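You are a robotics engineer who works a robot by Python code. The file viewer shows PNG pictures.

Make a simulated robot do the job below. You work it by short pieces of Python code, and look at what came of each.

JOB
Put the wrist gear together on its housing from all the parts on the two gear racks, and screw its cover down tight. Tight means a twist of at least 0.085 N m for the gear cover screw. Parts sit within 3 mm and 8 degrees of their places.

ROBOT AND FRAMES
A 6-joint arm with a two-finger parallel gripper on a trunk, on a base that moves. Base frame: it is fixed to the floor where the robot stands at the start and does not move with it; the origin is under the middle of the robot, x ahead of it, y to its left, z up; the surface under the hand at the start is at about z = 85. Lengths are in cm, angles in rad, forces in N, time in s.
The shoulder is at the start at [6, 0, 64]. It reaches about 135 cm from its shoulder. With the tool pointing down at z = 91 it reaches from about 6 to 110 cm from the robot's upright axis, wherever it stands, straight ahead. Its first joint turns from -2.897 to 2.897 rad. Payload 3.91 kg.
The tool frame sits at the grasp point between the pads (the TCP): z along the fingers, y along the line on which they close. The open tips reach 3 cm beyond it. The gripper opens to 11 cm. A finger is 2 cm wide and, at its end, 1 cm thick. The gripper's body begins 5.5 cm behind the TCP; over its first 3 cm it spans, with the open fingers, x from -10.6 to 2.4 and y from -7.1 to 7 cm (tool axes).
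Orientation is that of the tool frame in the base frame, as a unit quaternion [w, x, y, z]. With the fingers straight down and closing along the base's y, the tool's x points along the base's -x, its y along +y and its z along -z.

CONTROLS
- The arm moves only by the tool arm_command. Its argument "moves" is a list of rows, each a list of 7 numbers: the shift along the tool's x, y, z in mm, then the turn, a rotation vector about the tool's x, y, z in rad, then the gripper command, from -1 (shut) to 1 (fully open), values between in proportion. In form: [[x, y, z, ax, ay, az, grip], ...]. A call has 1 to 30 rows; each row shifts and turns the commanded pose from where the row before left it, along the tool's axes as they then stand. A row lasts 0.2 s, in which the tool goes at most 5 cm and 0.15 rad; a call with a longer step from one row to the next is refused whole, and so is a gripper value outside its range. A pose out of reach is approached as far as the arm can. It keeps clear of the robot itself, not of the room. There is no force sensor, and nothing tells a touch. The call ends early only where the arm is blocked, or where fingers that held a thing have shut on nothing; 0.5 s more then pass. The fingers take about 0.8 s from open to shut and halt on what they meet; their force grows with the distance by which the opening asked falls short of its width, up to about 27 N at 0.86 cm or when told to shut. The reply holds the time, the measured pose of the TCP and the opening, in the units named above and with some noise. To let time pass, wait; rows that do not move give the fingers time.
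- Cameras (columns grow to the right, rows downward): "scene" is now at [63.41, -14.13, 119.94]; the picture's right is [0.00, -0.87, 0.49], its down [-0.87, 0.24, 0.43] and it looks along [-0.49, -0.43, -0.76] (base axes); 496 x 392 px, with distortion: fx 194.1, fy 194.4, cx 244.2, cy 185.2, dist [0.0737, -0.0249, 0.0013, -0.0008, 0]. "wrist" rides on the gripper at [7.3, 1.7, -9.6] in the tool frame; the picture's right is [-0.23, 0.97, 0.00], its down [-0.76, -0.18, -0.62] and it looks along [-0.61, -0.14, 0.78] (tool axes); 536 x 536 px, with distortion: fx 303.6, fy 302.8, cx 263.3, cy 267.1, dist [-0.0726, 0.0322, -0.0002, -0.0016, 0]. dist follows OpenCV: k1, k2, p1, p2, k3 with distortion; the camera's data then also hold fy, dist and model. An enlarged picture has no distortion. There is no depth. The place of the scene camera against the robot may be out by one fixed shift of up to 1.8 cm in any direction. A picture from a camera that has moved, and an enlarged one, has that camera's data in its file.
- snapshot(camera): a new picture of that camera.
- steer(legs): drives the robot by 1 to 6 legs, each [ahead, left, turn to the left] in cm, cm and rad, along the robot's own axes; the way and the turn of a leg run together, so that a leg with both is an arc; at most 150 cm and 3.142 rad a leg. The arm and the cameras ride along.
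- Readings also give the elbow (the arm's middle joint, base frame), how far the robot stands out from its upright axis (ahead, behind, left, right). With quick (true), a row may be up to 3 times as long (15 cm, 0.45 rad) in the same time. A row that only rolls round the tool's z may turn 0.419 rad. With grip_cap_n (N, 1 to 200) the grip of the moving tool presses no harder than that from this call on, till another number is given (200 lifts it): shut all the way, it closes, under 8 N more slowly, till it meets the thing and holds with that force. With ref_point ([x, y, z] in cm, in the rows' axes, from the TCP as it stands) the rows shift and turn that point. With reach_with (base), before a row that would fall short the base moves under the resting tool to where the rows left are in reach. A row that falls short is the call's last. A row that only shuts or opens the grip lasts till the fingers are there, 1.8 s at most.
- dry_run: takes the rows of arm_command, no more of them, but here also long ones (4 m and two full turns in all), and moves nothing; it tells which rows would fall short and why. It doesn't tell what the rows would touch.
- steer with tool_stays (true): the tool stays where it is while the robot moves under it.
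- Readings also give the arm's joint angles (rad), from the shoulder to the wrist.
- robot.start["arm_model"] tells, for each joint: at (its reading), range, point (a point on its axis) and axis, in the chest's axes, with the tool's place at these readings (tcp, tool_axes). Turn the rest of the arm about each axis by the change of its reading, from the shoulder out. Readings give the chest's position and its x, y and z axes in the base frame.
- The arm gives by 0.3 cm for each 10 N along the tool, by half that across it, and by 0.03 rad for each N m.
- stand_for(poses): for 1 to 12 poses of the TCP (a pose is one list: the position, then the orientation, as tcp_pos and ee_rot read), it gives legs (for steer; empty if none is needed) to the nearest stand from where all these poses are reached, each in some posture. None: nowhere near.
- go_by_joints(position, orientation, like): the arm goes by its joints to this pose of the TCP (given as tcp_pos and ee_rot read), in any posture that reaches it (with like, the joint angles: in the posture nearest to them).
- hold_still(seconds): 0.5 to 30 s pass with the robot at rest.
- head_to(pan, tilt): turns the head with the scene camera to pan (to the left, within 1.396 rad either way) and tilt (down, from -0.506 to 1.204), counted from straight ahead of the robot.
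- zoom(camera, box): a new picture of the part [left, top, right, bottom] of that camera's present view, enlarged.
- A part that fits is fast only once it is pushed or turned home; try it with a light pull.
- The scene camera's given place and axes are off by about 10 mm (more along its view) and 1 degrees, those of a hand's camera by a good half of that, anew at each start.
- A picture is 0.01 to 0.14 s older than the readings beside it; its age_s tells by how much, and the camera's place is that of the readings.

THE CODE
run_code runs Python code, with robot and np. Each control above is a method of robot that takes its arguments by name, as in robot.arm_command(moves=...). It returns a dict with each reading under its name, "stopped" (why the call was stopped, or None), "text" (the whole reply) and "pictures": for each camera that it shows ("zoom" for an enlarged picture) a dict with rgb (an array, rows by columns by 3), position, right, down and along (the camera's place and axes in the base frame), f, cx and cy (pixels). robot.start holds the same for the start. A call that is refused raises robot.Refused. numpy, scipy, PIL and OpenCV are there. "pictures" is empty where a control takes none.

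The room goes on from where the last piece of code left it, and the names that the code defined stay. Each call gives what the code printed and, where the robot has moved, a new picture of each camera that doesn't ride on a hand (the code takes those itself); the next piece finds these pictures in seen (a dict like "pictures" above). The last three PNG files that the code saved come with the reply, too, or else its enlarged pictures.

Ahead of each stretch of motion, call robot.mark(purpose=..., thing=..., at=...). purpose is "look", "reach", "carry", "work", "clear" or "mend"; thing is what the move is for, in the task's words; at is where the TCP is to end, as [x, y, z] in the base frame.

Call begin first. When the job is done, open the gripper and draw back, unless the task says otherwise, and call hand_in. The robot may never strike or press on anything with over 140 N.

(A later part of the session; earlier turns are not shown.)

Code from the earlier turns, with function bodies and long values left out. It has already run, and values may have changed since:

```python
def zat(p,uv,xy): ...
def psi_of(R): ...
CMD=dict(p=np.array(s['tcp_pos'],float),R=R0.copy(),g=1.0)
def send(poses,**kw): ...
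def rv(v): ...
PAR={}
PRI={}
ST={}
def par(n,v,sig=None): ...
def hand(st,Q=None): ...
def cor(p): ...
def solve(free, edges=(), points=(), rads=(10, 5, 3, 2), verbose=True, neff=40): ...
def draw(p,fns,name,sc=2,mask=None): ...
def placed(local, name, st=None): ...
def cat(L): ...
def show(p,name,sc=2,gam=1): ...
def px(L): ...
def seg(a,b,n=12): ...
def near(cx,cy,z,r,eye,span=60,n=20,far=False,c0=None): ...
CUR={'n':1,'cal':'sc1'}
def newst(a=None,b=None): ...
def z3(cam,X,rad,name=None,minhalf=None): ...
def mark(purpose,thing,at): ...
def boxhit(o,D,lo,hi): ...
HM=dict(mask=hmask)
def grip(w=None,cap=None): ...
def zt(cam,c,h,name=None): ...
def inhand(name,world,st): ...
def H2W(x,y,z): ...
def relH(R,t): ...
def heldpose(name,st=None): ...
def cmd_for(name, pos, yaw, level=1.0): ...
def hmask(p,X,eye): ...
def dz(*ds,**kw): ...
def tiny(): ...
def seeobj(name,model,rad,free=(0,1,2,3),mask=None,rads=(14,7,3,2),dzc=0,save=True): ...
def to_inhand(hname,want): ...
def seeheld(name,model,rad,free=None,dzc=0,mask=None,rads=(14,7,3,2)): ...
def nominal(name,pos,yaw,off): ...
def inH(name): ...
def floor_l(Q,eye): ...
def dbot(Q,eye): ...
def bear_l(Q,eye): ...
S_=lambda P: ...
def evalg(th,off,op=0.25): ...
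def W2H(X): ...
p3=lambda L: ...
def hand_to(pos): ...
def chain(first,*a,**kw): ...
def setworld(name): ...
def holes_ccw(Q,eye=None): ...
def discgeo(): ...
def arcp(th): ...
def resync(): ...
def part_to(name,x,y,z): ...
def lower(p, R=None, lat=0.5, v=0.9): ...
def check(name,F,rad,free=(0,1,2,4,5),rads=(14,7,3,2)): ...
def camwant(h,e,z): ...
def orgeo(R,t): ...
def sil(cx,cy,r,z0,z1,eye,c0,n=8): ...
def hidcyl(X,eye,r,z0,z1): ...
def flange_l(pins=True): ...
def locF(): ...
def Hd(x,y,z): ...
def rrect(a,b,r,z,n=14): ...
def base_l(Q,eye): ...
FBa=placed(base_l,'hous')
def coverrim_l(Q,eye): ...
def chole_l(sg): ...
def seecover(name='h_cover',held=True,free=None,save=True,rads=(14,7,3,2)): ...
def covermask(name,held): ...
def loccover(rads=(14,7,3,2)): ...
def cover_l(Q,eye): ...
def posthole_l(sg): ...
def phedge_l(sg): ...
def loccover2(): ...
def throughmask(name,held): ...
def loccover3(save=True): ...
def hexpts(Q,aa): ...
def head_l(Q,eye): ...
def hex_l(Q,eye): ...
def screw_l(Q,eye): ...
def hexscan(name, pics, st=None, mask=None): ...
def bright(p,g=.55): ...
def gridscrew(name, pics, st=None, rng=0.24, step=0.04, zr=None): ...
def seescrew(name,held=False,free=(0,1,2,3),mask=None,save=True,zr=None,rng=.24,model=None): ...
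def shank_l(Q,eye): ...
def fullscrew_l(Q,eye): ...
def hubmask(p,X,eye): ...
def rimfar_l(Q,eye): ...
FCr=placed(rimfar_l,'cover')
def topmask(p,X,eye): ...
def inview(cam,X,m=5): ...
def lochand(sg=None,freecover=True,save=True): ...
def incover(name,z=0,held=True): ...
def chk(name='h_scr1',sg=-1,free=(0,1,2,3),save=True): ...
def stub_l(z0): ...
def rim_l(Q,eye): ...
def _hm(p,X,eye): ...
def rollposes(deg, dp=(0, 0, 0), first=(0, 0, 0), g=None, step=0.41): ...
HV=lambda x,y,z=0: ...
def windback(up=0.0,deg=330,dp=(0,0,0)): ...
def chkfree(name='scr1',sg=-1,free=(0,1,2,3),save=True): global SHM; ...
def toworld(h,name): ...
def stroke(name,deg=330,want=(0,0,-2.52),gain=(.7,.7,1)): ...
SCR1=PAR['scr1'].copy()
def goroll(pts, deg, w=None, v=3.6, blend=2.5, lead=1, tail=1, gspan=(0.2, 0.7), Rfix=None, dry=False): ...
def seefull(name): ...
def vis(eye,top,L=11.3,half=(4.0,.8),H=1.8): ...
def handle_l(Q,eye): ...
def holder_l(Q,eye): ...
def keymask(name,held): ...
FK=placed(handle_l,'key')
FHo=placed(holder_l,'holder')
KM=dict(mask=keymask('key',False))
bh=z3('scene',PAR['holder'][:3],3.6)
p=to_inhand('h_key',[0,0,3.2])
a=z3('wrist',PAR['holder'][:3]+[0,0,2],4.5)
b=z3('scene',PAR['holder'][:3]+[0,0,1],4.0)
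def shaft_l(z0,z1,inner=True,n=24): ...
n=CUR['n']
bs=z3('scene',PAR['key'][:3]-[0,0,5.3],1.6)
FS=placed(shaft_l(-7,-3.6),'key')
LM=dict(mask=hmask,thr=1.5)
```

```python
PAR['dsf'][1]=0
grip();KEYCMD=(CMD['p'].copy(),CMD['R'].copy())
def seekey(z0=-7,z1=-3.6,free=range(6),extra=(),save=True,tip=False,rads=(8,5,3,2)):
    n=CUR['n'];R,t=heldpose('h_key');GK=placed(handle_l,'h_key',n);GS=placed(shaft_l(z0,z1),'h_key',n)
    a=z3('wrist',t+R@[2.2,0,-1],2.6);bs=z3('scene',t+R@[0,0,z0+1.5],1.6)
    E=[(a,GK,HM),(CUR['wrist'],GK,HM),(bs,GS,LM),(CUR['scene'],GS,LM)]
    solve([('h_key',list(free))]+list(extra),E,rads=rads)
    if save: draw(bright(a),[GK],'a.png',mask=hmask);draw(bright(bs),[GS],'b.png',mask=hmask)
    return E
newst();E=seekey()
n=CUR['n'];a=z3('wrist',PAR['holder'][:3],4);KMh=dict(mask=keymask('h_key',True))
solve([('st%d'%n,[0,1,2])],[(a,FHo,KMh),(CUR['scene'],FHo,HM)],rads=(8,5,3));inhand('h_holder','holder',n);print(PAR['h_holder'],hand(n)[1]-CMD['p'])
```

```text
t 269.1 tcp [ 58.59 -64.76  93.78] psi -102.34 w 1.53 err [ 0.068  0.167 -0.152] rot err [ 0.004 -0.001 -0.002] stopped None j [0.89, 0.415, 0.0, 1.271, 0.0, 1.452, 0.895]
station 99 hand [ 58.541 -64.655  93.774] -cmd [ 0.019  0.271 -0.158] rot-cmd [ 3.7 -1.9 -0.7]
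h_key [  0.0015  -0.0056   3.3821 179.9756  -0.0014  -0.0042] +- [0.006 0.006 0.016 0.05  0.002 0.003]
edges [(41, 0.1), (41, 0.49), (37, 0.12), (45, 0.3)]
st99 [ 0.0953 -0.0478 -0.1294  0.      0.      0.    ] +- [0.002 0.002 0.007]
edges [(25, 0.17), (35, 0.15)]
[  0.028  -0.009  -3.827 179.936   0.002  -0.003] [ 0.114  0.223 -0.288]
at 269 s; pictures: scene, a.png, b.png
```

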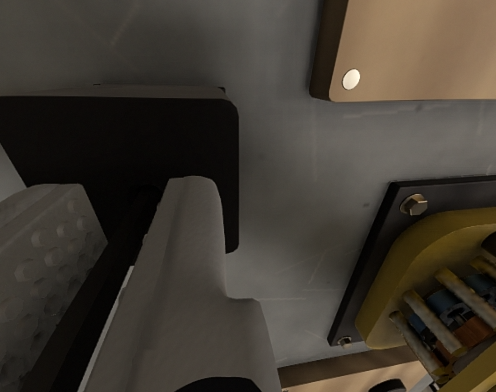

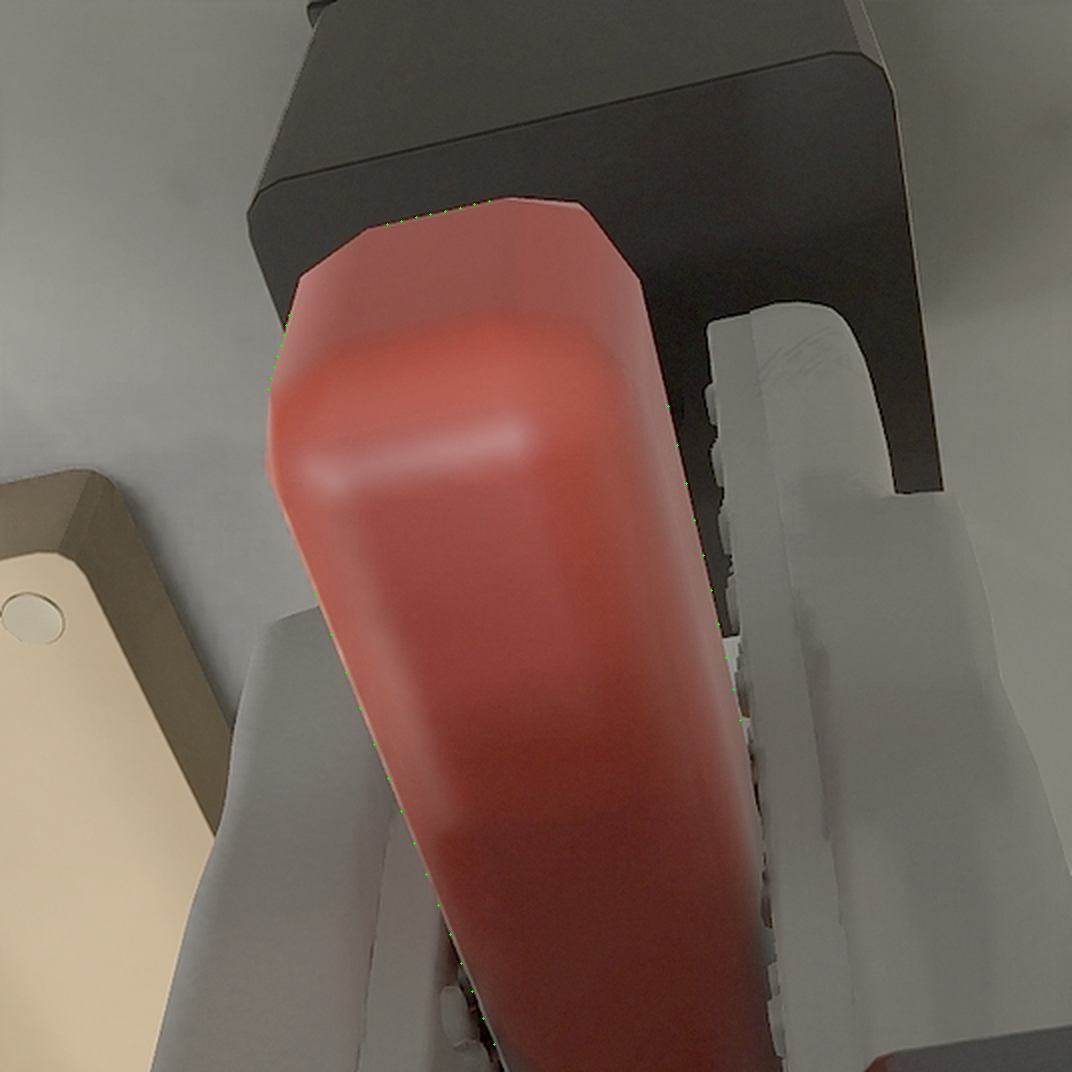

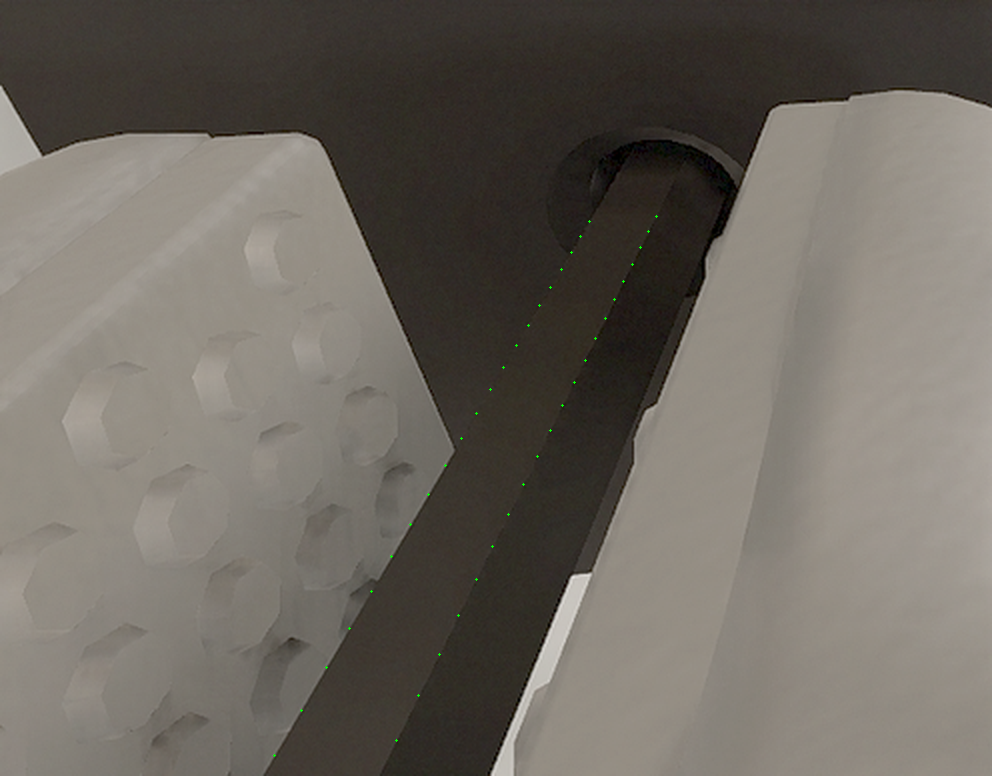

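```python
c=CMD['p'].copy();off=np.array([.08,.28,.12]);s=SCR1[:3].copy();s[:2]=[40.436,-53.91];p=s+[0,0,9.15]-off
mark('carry','hex key',p-[0,0,1.2])
d=-((100.3-psi_of(CMD['R']))%360);print(d)
P=goroll([[c[0],c[1],p[2]+1.2],p+[0,0,1.2],p],d,blend=3.2,lead=4,tail=1,dry=True);print(len(P))
send(P);newst()
a=z3('wrist',s+[0,0,1],2);b=z3('scene',s+[0,0,1],2);show(a,'a.png',gam=.6);show(b,'b.png',gam=.6);show(CUR['wrist'],'c.png',gam=.8)
```

```text
-202.49999999999997
30
t 275.5 tcp [ 40.64 -54.19 102.29] psi 100.39 w 1.53 err [ 0.284  0.    -0.033] rot err [ 0.    -0.     0.002] stopped None j [1.004, 0.075, 0.0, 1.576, -0.002, 1.491, -2.754]
station 100 hand [ 40.644 -53.971 102.341] -cmd [0.288 0.219 0.017] rot-cmd [ 1.  -0.1  0.8]
at 276 s; pictures: scene, a.png, b.png, c.png
```

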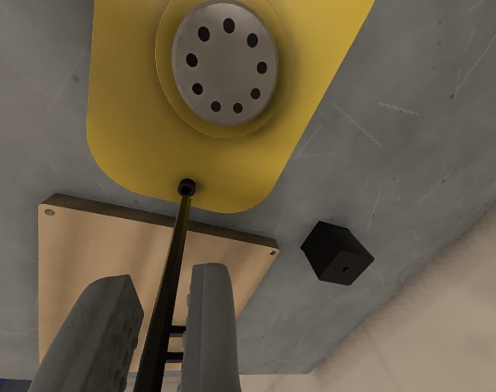

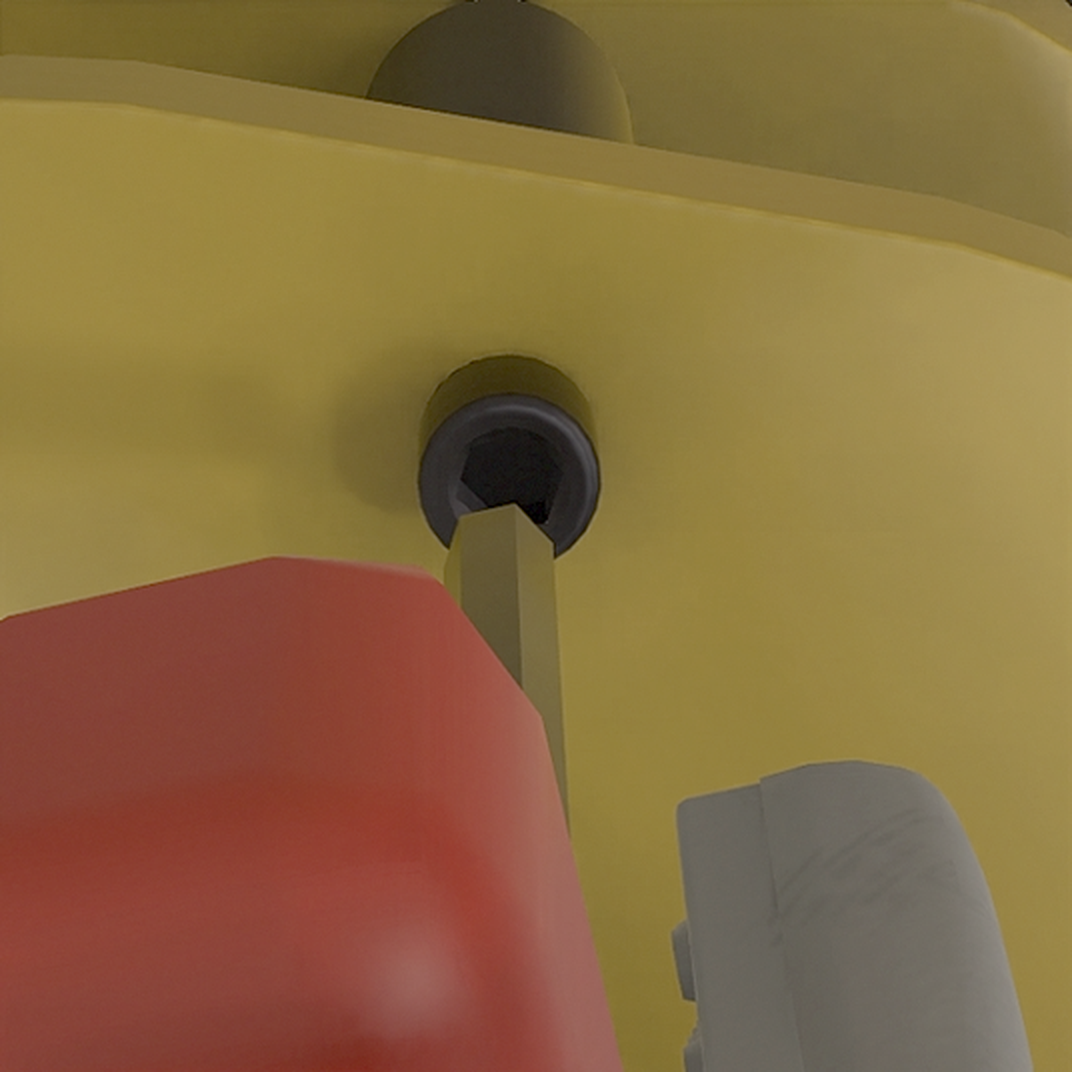

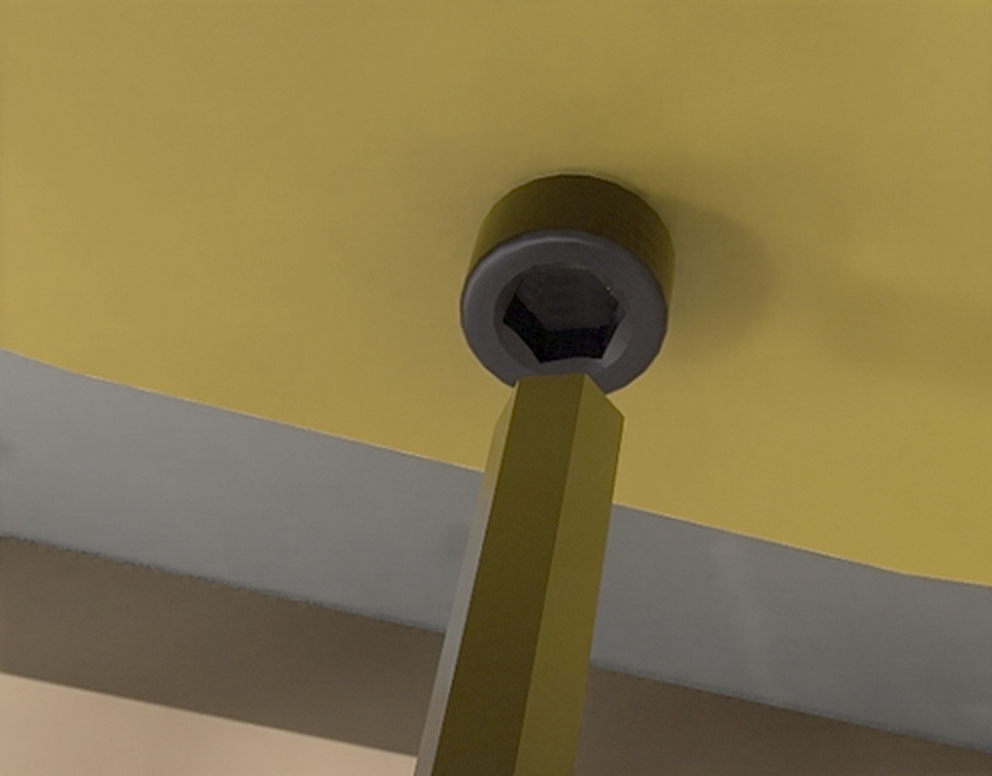

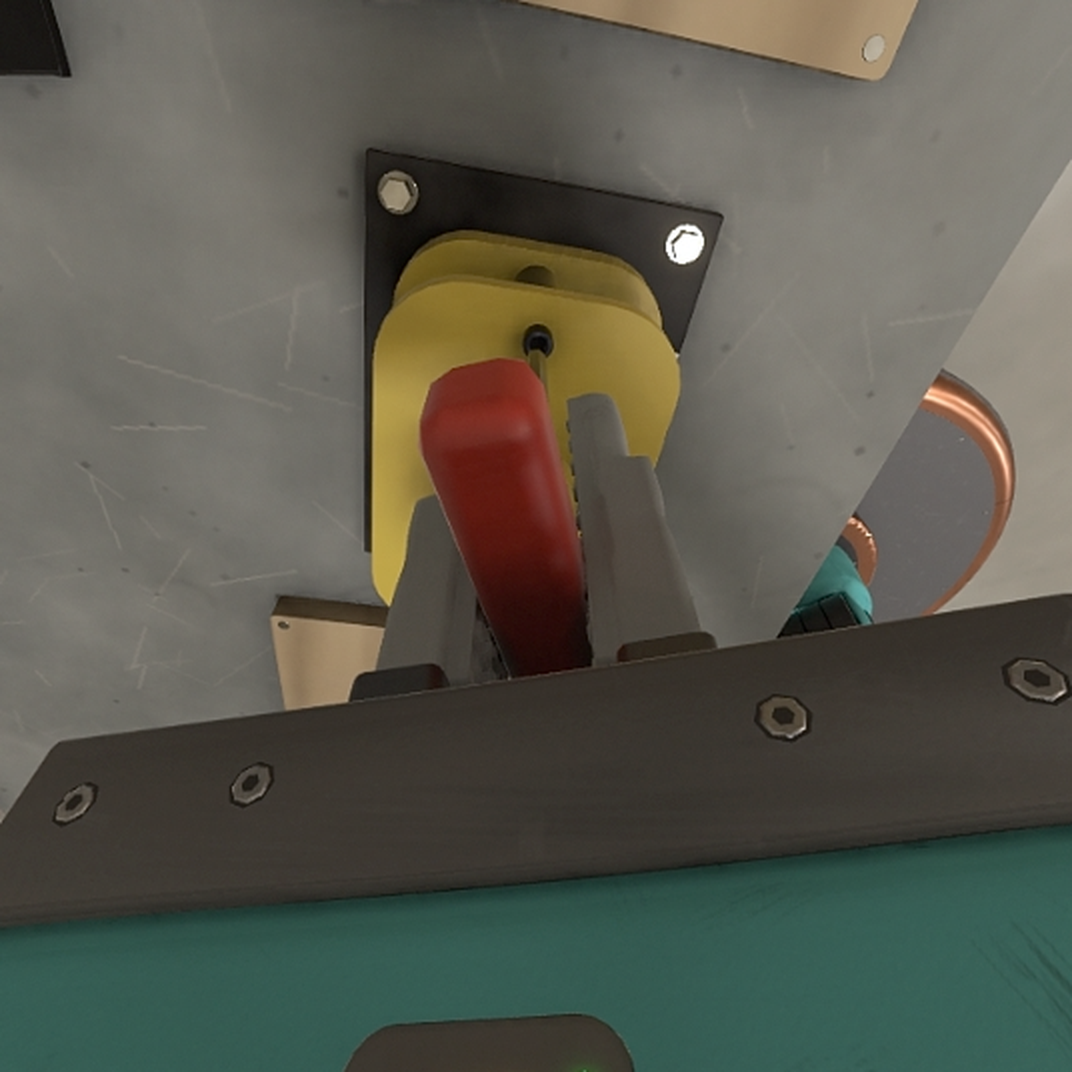

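```python
def tip_l(Q,eye):
    ap,ph,L=Q['dsf'];r=ap/np.cos(np.pi/6);Ls=[]
    for k in range(6):
        if np.cos(np.radians(60*k))*eye[0]+np.sin(np.radians(60*k))*eye[1]>1.5:
            a1,a2=np.radians(60*k-30),np.radians(60*k+30);Ls.append(seg([r*np.cos(a1),r*np.sin(a1),-L],[r*np.cos(a2),r*np.sin(a2),-L],10))
    return cat(Ls)
def shaftmask(p,X,eye):
    R,t=heldpose('h_key',p['st']);o=R.T@(eye-t);D=(X-eye)@R;L=PAR['dsf'][2]
    k=np.clip(-(o[:2]@D[:,:2].T)/(D[:,:2]**2).sum(1),0,1);k=np.minimum(k,np.clip((-L-o[2])/D[:,2],0,1));Y=o+k[:,None]*D
    return KMh['mask'](p,X,eye)&~(np.hypot(Y[:,0],Y[:,1])<.32)
def keymask(name,held):
    def m(p,X,eye):
        R,t=placed(None,name,p['st'] if held else None).pose(PAR);o=R.T@(eye-t);D=(X-eye)@R;a,b,c,r=PAR['dky']
        return hmask(p,X,eye)&~boxhit(o,D,[-a,-b+.25,-2*c+.1],[a,b-.25,0])&~boxhit(o,D,[-a+.25,-b,-2*c+.3],[a-.25,b,-.2])
    return m
KMh=dict(mask=keymask('h_key',True),thr=1.5);SM=dict(mask=shaftmask)
n=CUR['n'];R,t=heldpose('h_key')
Xc=t+R@[-.2475,0,-11.5];PAR['dsf'][2]=t[2]-zat(cor(b),px((552,375)),Xc[:2])[0];print(PAR['dsf'])
def keyedges(n,a,b,tip=True,zlo=None):
    L=PAR['dsf'][2];R,t=heldpose('h_key');zlo=-L if zlo is None else zlo
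    GK=placed(handle_l,'h_key',n);GS=placed(shaft_l(zlo,zlo+2.4),'h_key',n);GL=placed(shaft_l(zlo+1,-4),'h_key',n);GT=placed(tip_l,'h_key',n)
    ah=z3('wrist',t+R@[2.2,0,-1],2.6)
    return [(ah,GK,HM),(a,GS,KMh),(b,GS,LM),(CUR['scene'],GL,LM)]+([(a,GT,KMh),(b,GT,LM)] if tip else [])
E=keyedges(n,a,b);solve(['h_key',('dsf',[0,2])],E,rads=(8,5,3,2))
draw(bright(a),[E[1][1],E[4][1]],'a.png',mask=KMh['mask']);draw(bright(b),[E[1][1],E[4][1]],'b.png',mask=hmask)
par('scr1',SCR1);PAR['scr1'][4:]=0
_bm=hubmask
def hubmask2(p,X,eye): return _bm(p,X,eye)&shaftmask(p,X,eye)
BM=dict(mask=hubmask2);_cm=covermask('cover',False);CM=dict(mask=lambda p,X,eye:_cm(p,X,eye)&shaftmask(p,X,eye))
lochand(None,save=False)
Es=seescrew('scr1',mask=SM,save=False,rng=.12,model=rim_l);draw(bright(Es[1][0]),[Es[1][1]],'c.png',mask=shaftmask)
def keyrel(name):
    R,t=heldpose('h_key');tip=t+R@[0,0,-PAR['dsf'][2]];d=tip-PAR[name][:3];y=(np.degrees(np.arctan2(R[1,0],R[0,0]))-PAR[name][3]+30)%60-30
    print('tip - socket',d,'turn %.2f'%y,'key axis',R[:,2]);return d,y
keyrel('scr1');inH('scr1')
```

```text
[ 0.248  0.    11.446]
h_key [  0.0164  -0.0053   3.3451 180.0812   0.0002  -0.    ] +- [0.005 0.004 0.014 0.062 0.    0.   ]
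dsf [ 0.2487  0.     11.468 ] +- [0.001 0.014]
edges [(41, 0.28), (45, 0.07), (96, 0.14), (90, 0.49), (30, 0.06), (20, 0.13)]
hand [ 40.577 -53.966 102.317] -cmd [ 0.221  0.224 -0.007] rot-cmd [-0.6 -1.1  4. ] in housing [-6.37  -0.083 11.182 22.754  1.538  1.742]
cover in housing [-0.017  0.014  1.516  0.47  -2.096  0.185]
grid [ 0.04 -0.04 -0.04] hex (np.float64(37.9), np.float64(16.6))
scr1 [ 40.4881 -53.96    93.2964 221.6957   0.       0.    ] +- [0.001 0.001 0.003 0.925]
edges [(69, 0.38), (102, 0.28)]
in hand [  0.031   0.067  -9.02  121.164  -0.002  -0.001]
tip - socket [0.074 0.    0.897] turn -1.08 key axis [0.002 0.001 1.   ]
scr1 in housing [ -6.384   0.004   2.162 143.919  -0.      0.   ]
at 276 s; pictures: a.png, b.png, c.png
```

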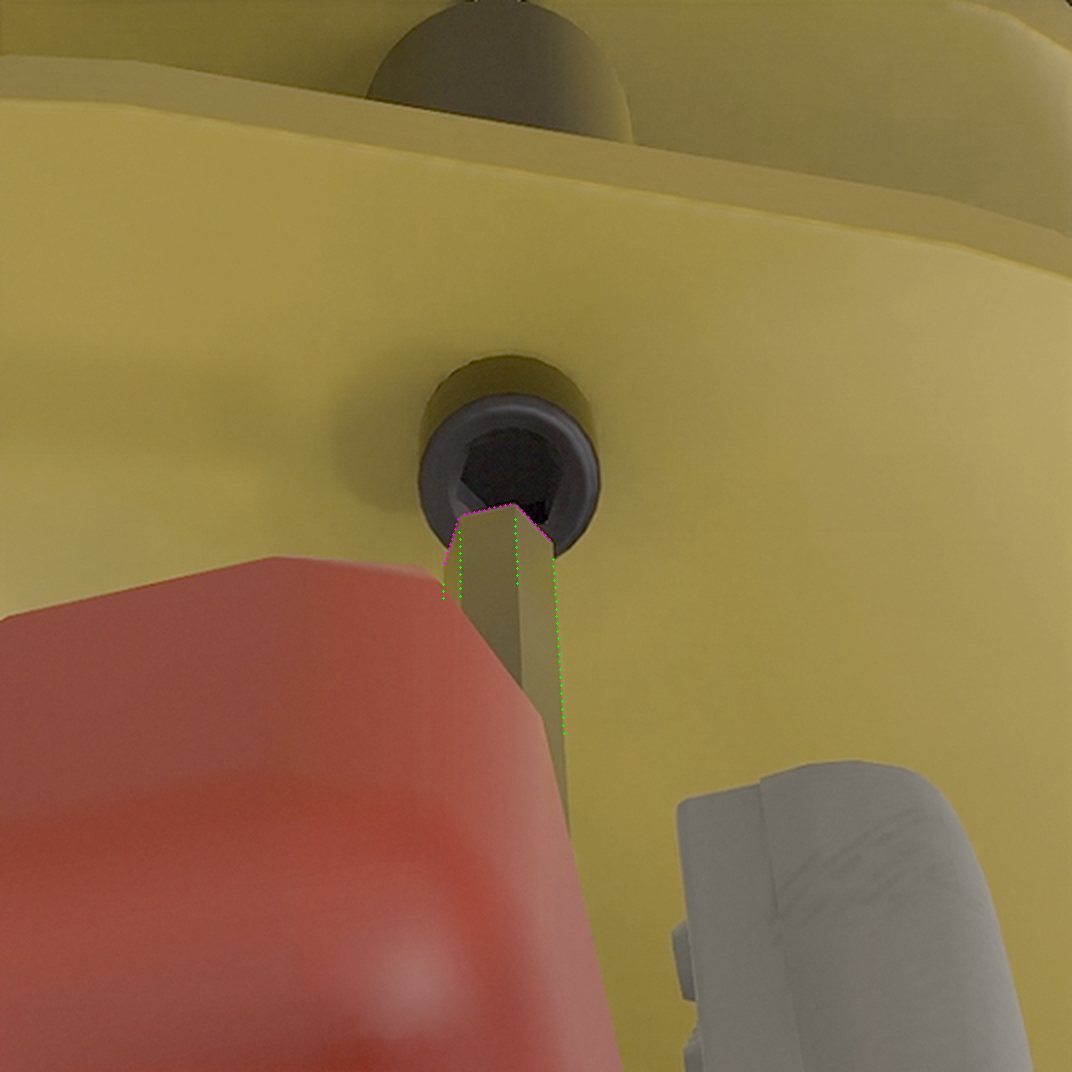

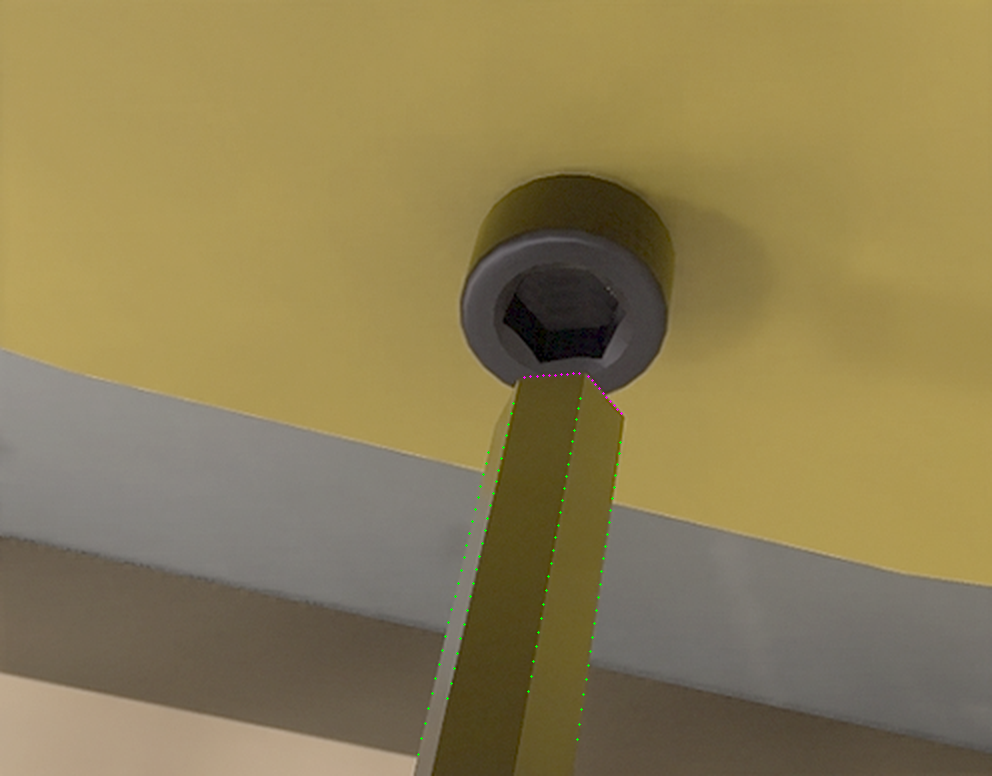

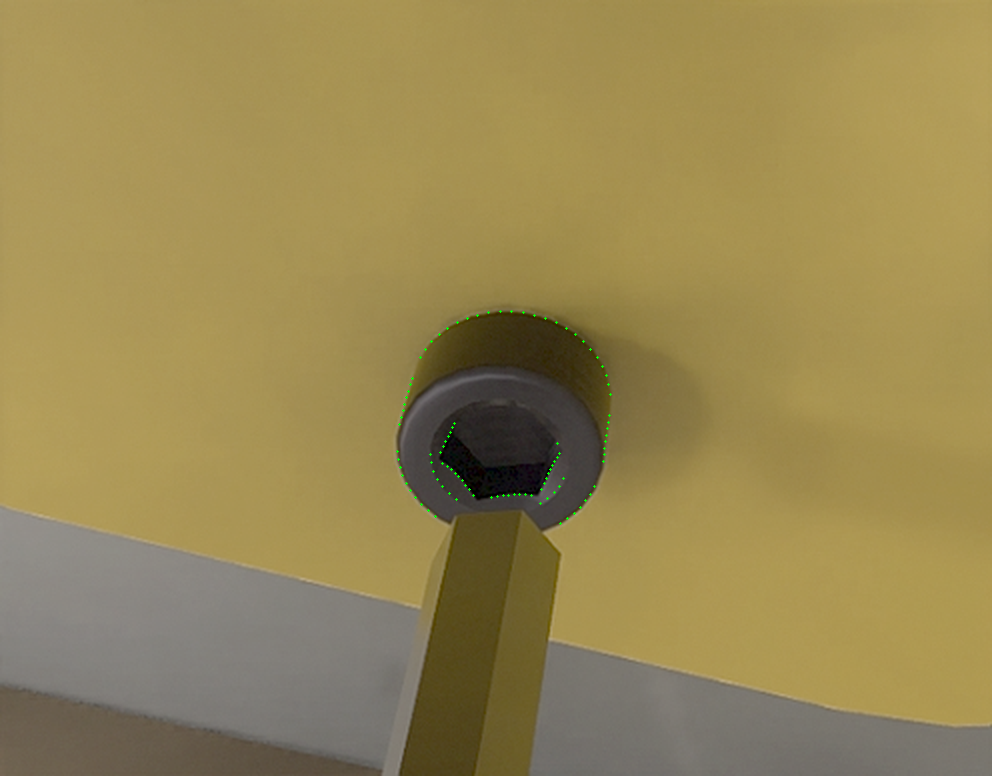

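```python
def keychk(name,inside=False,save=True,freescrew=(0,1,2)):
    n=newst();s=PAR[name][:3];a=z3('wrist',s+[0,0,.7],1.6);b=z3('scene',s+[0,0,.7],1.6);L=PAR['dsf'][2]
    E=keyedges(n,a,b,tip=not inside,zlo=-L+.55 if inside else None);solve(['h_key'],E,rads=(10,6,3,2))
    lochand(None,save=False)
    Fh=placed(lambda Q,eye:cat([head_l(Q,eye),near(0,0,-.05,.49,eye,span=60,n=12)]) if False else head_l(Q,eye),name)
    R,t=heldpose('h_key');tip=t+R@[0,0,-L]
    solve([(name,[0,1])],[(a,Fh,SM),(b,Fh,SM)],rads=(12,8,4),verbose=False)
    solve([(name,list(freescrew))],[(a,Fh,SM),(b,Fh,SM)],rads=(4,3,2))
    if save: draw(bright(a),[E[1][1],Fh],'a.png',mask=KMh['mask']);draw(bright(b),[E[1][1],Fh],'b.png',mask=hmask)
    print('head over cover %.3f'%incover(name,0,False)[2]);ST[n]['kz']=(a,b)
    return keyrel(name)
d,y=keyrel('scr1');p=CMD['p']-d+[0,0,.2]
lower(p,R=CMD['R']@rv([0,0,-np.radians(.5)]),v=.4,lat=.2)
d,y=keychk('scr1')
```

```text
tip - socket [0.074 0.    0.897] turn -1.08 key axis [0.002 0.001 1.   ]
t 276.8 tcp [ 40.4  -54.11 101.62] psi 100.71 w 1.53 err [ 0.118  0.08  -0.006] rot err [ 0.001 -0.003 -0.002] stopped None j [1.005, 0.072, 0.0, 1.593, -0.002, 1.477, -2.765]
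station 101 hand [ 40.343 -53.789 101.496] -cmd [ 0.06   0.402 -0.13 ] rot-cmd [3.  1.9 0.3]
h_key [  0.0154   0.0117   3.3482 180.3525  -0.0011  -0.0004] +- [0.002 0.002 0.002 0.048 0.    0.   ]
edges [(41, 0.16), (48, 0.15), (96, 0.17), (93, 0.37), (29, 0.08), (20, 0.23)]
hand [ 40.371 -53.876 101.538] -cmd [ 0.089  0.314 -0.088] rot-cmd [1.  0.1 0.7] in housing [-6.327  0.137 10.404 23.065  3.081  0.378]
cover in housing [ 0.009  0.02   1.516  0.241 -2.096  0.185]
scr1 [ 40.4557 -53.9315  93.2866 221.6957   0.       0.    ] +- [0.001 0.001 0.002]
edges [(34, 0.32), (52, 0.13)]
head over cover 0.635
tip - socket [-0.113  0.077  0.132] turn -0.50 key axis [ 0.002 -0.001  1.   ]
at 277 s; pictures: scene, a.png, b.png
```

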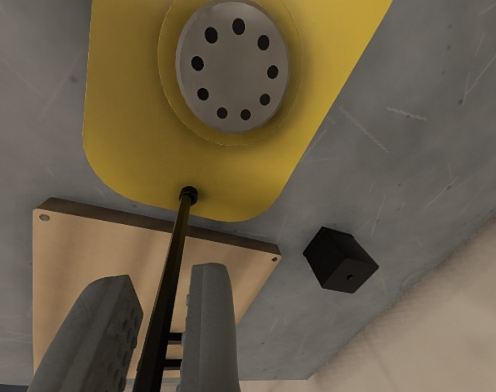

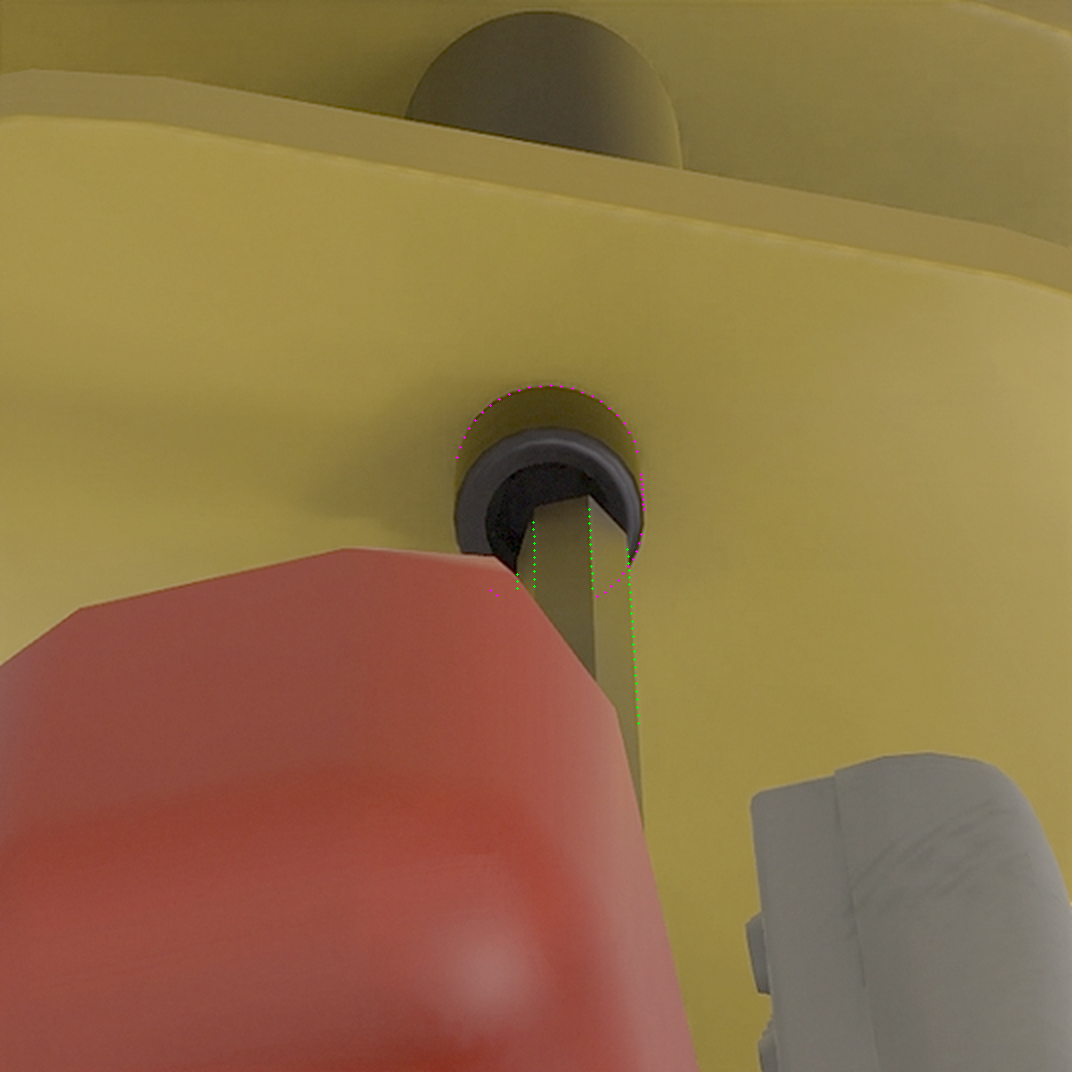

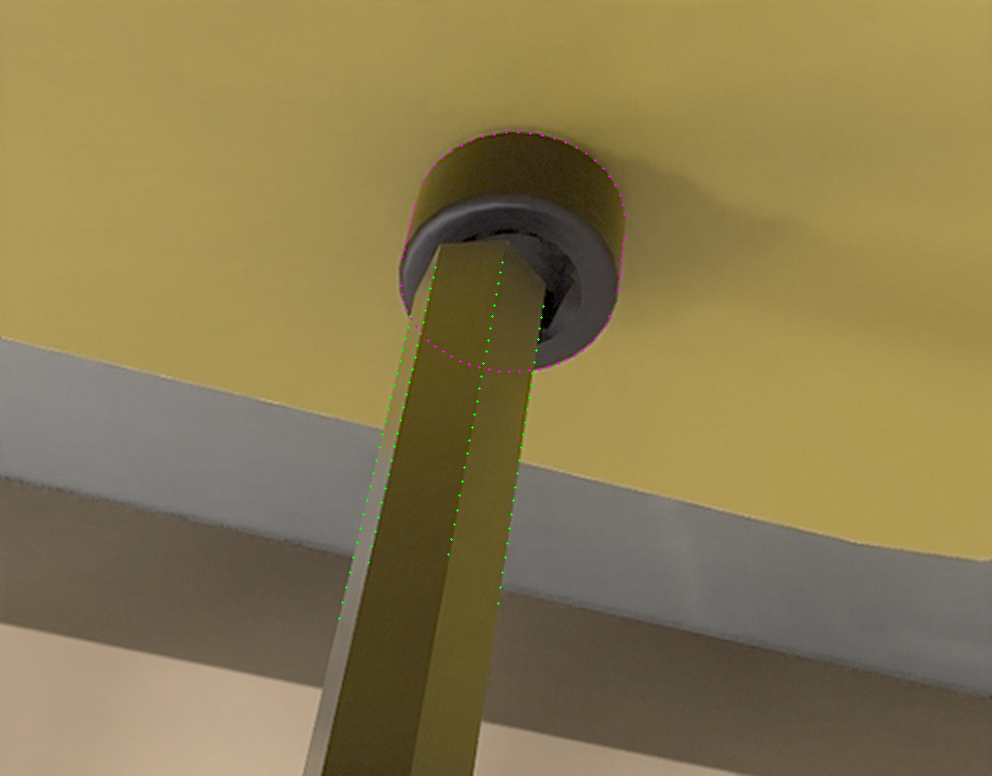

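```python
def trimkey(name,d,tol=.04,tries=3,gain=.6,z=.15):
    for i in range(tries):
        if np.linalg.norm(d[:2])<tol: break
        p=CMD['p']-gain*np.array([d[0],d[1],0])+[0,0,max(0,z-d[2])*.5];send([(p,CMD['R'],CMD['g'])]);d,y=keychk(name)
    return d
d=trimkey('scr1',d,tries=1)
```

```text
t 277.2 tcp [ 40.47 -54.15 101.53] psi 100.71 w 1.53 err [ 0.12   0.087 -0.105] rot err [ 0.001 -0.003 -0.002] stopped None j [1.005, 0.073, 0.0, 1.59, -0.002, 1.478, -2.765]
station 102 hand [ 40.413 -53.996 101.69 ] -cmd [0.063 0.241 0.055] rot-cmd [2.3 0.7 0.4]
h_key [  0.0147   0.0073   3.3501 180.2762  -0.0007  -0.0004] +- [0.002 0.003 0.002 0.056 0.    0.   ]
edges [(41, 0.29), (46, 0.08), (96, 0.16), (91, 0.4), (30, 0.14), (20, 0.09)]
hand [ 40.402 -53.925 101.561] -cmd [ 0.052  0.312 -0.074] rot-cmd [ 1.7 -0.4  0.5] in housing [-6.368  0.096 10.427 23.051  2.771 -0.366]
cover in housing [ 0.001  0.015  1.516  0.187 -2.096  0.185]
scr1 [ 40.4566 -53.9373  93.2838 221.6957   0.       0.    ] +- [0.001 0.001 0.002]
edges [(35, 0.18), (53, 0.11)]
head over cover 0.632
tip - socket [-0.079  0.04   0.159] turn -0.59 key axis [ 0.002 -0.002  1.   ]
at 277 s; pictures: scene, a.png, b.png
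```

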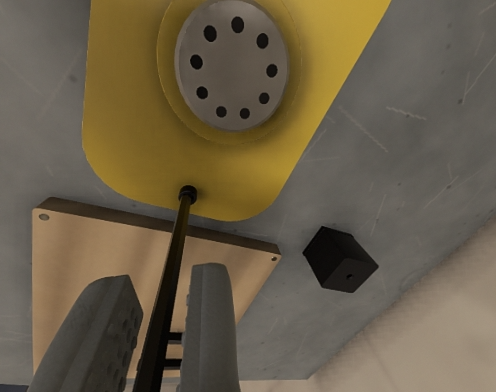

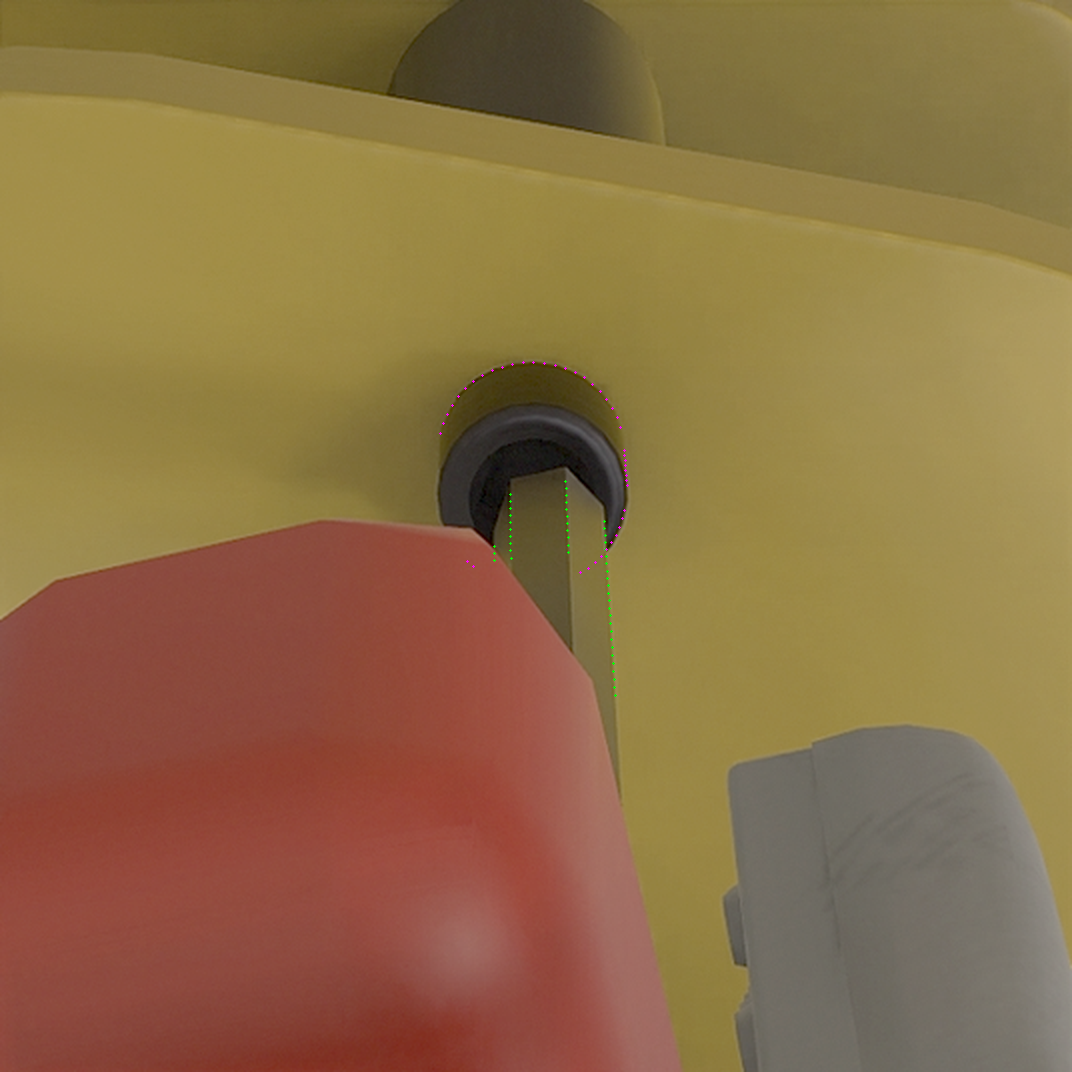

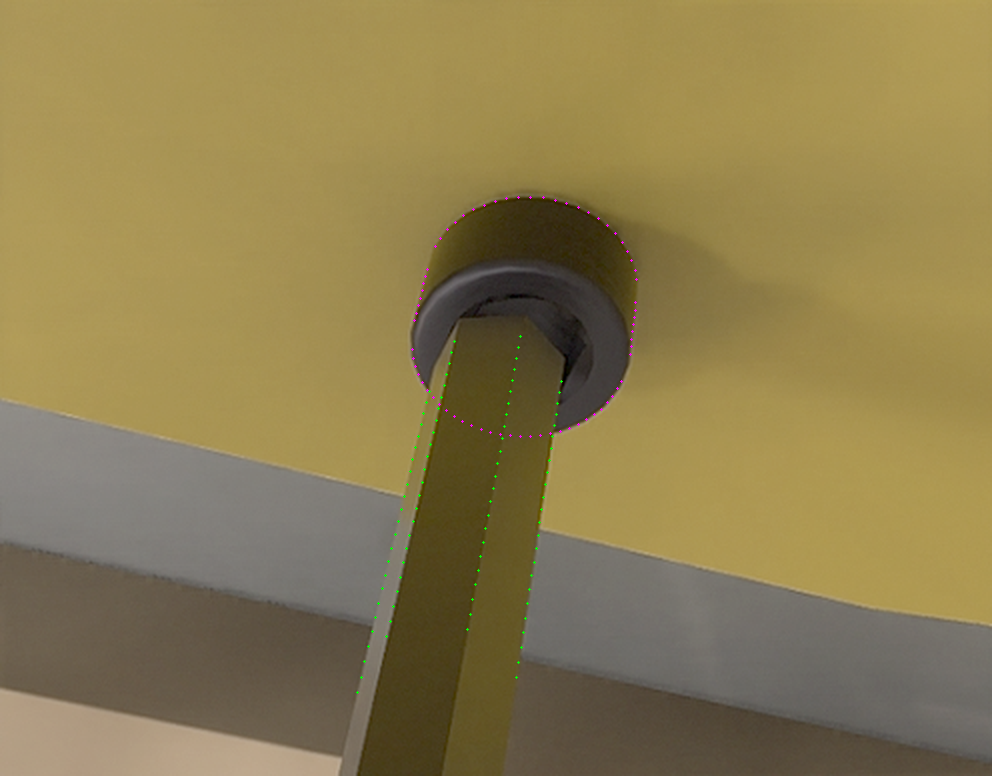

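```python
c=CMD['p']-np.array([d[0],d[1],0])*.95
send([(c+[0,0,-z],CMD['R'],CMD['g']) for z in (0,.15,.3,.42)])
d,y=keychk('scr1',inside=True)
```

```text
t 278.3 tcp [ 40.54 -54.2  101.24] psi 100.71 w 1.53 err [0.115 0.074 0.025] rot err [ 0.004 -0.003 -0.002] stopped None j [1.005, 0.077, 0.0, 1.59, -0.002, 1.477, -2.765]
station 103 hand [ 40.472 -54.042 101.361] -cmd [0.047 0.232 0.146] rot-cmd [3.7 2.5 0.9]
h_key [  0.0284   0.0004   3.3118 180.2432  -0.0001   0.0012] +- [0.005 0.004 0.011 0.053 0.    0.001]
edges [(41, 0.28), (34, 0.08), (96, 0.15), (91, 0.42)]
hand [ 40.494 -53.982 101.358] -cmd [0.07  0.293 0.143] rot-cmd [3.5 1.1 0.7] in housing [-6.404 -0.006 10.224 23.062  4.576 -1.85 ]
cover in housing [ 0.003  0.017  1.516  0.219 -2.096  0.185]
scr1 [ 40.4547 -53.9369  93.2827 221.6957   0.       0.    ] +- [0.001 0.001 0.002]
edges [(45, 0.29), (54, 0.1)]
head over cover 0.631
tip - socket [ 0.004 -0.007 -0.081] turn -0.61 key axis [ 0.004 -0.002  1.   ]
at 278 s; pictures: scene, a.png, b.png
```

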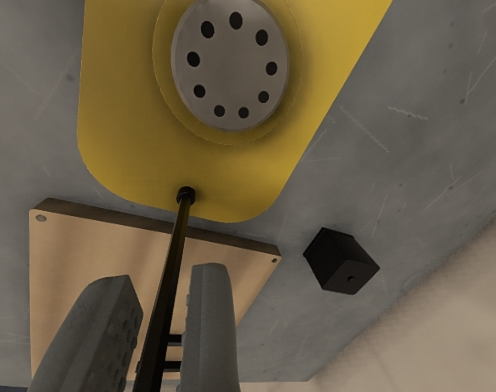

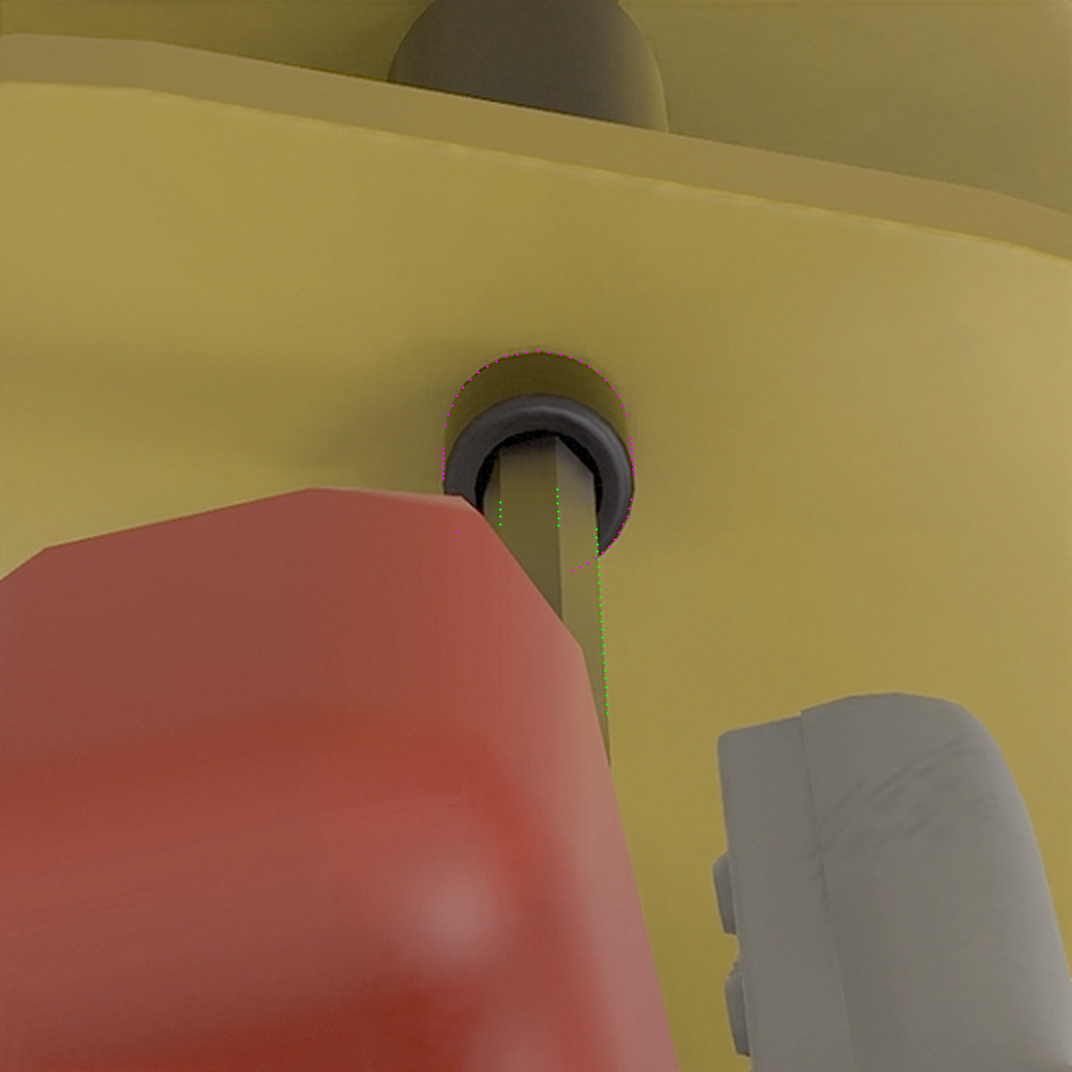

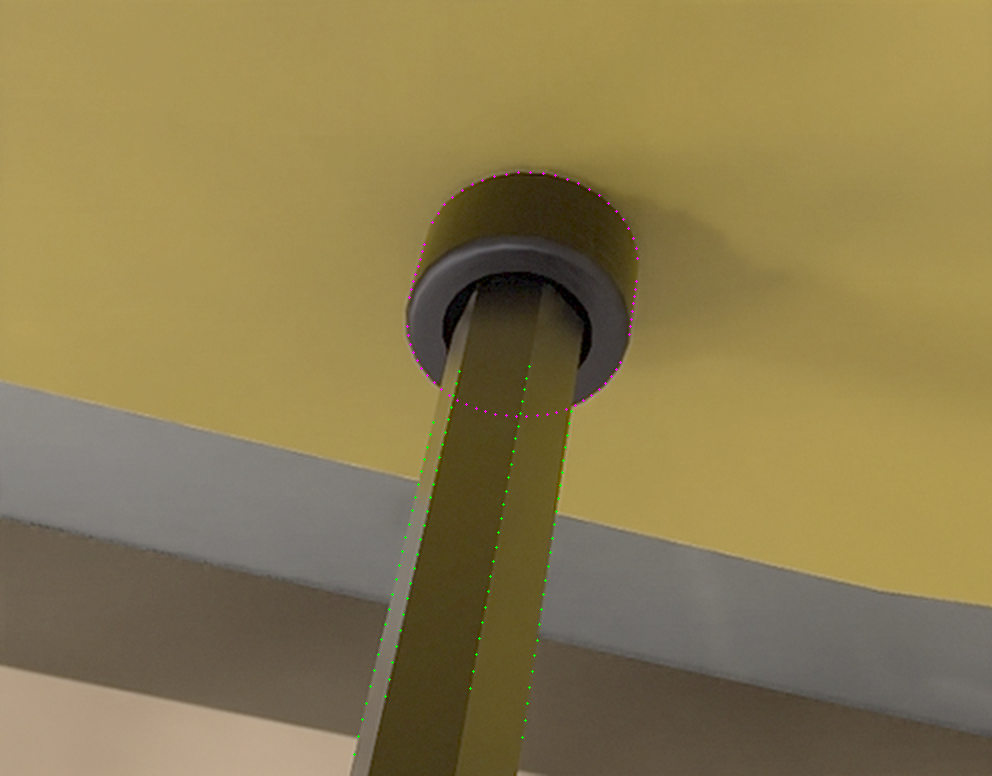

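```python
PRI['h_key']=(np.array([.016,0,3.348,180.1,0,0]),np.array([.05,.05,.005,5,.02,.02]))
dz(-.15,-.3)
d,y=keychk('scr1',inside=True)
```

```text
t 279.0 tcp [ 40.53 -54.18 101.23] psi 100.71 w 1.53 err [0.105 0.094 0.315] rot err [ 0.001 -0.003 -0.002] stopped None j [1.005, 0.077, 0.0, 1.592, -0.002, 1.473, -2.763]
station 104 hand [ 40.484 -53.958 101.223] -cmd [0.059 0.316 0.308] rot-cmd [-0.1  1.1  1.1]
h_key [  0.0148   0.0028   3.3472 180.2315  -0.0002  -0.001 ] +- [0.002 0.003 0.005 0.061 0.    0.001]
edges [(41, 0.26), (33, 0.09), (96, 0.17), (92, 0.43)]
hand [ 40.482 -53.95  101.351] -cmd [0.057 0.325 0.436] rot-cmd [ 0.5 -0.7  0.5] in housing [-6.375  0.013 10.216 23.05   2.252  0.772]
cover in housing [ 0.006  0.015  1.516  0.194 -2.096  0.185]
scr1 [ 40.4532 -53.9328  93.2853 221.6957   0.       0.    ] +- [0.001 0.001 0.002]
edges [(45, 0.35), (54, 0.13)]
head over cover 0.634
tip - socket [ 0.004  0.006 -0.055] turn -0.64 key axis [ 0.002 -0.001  1.   ]
at 279 s; pictures: scene, a.png, b.png
```

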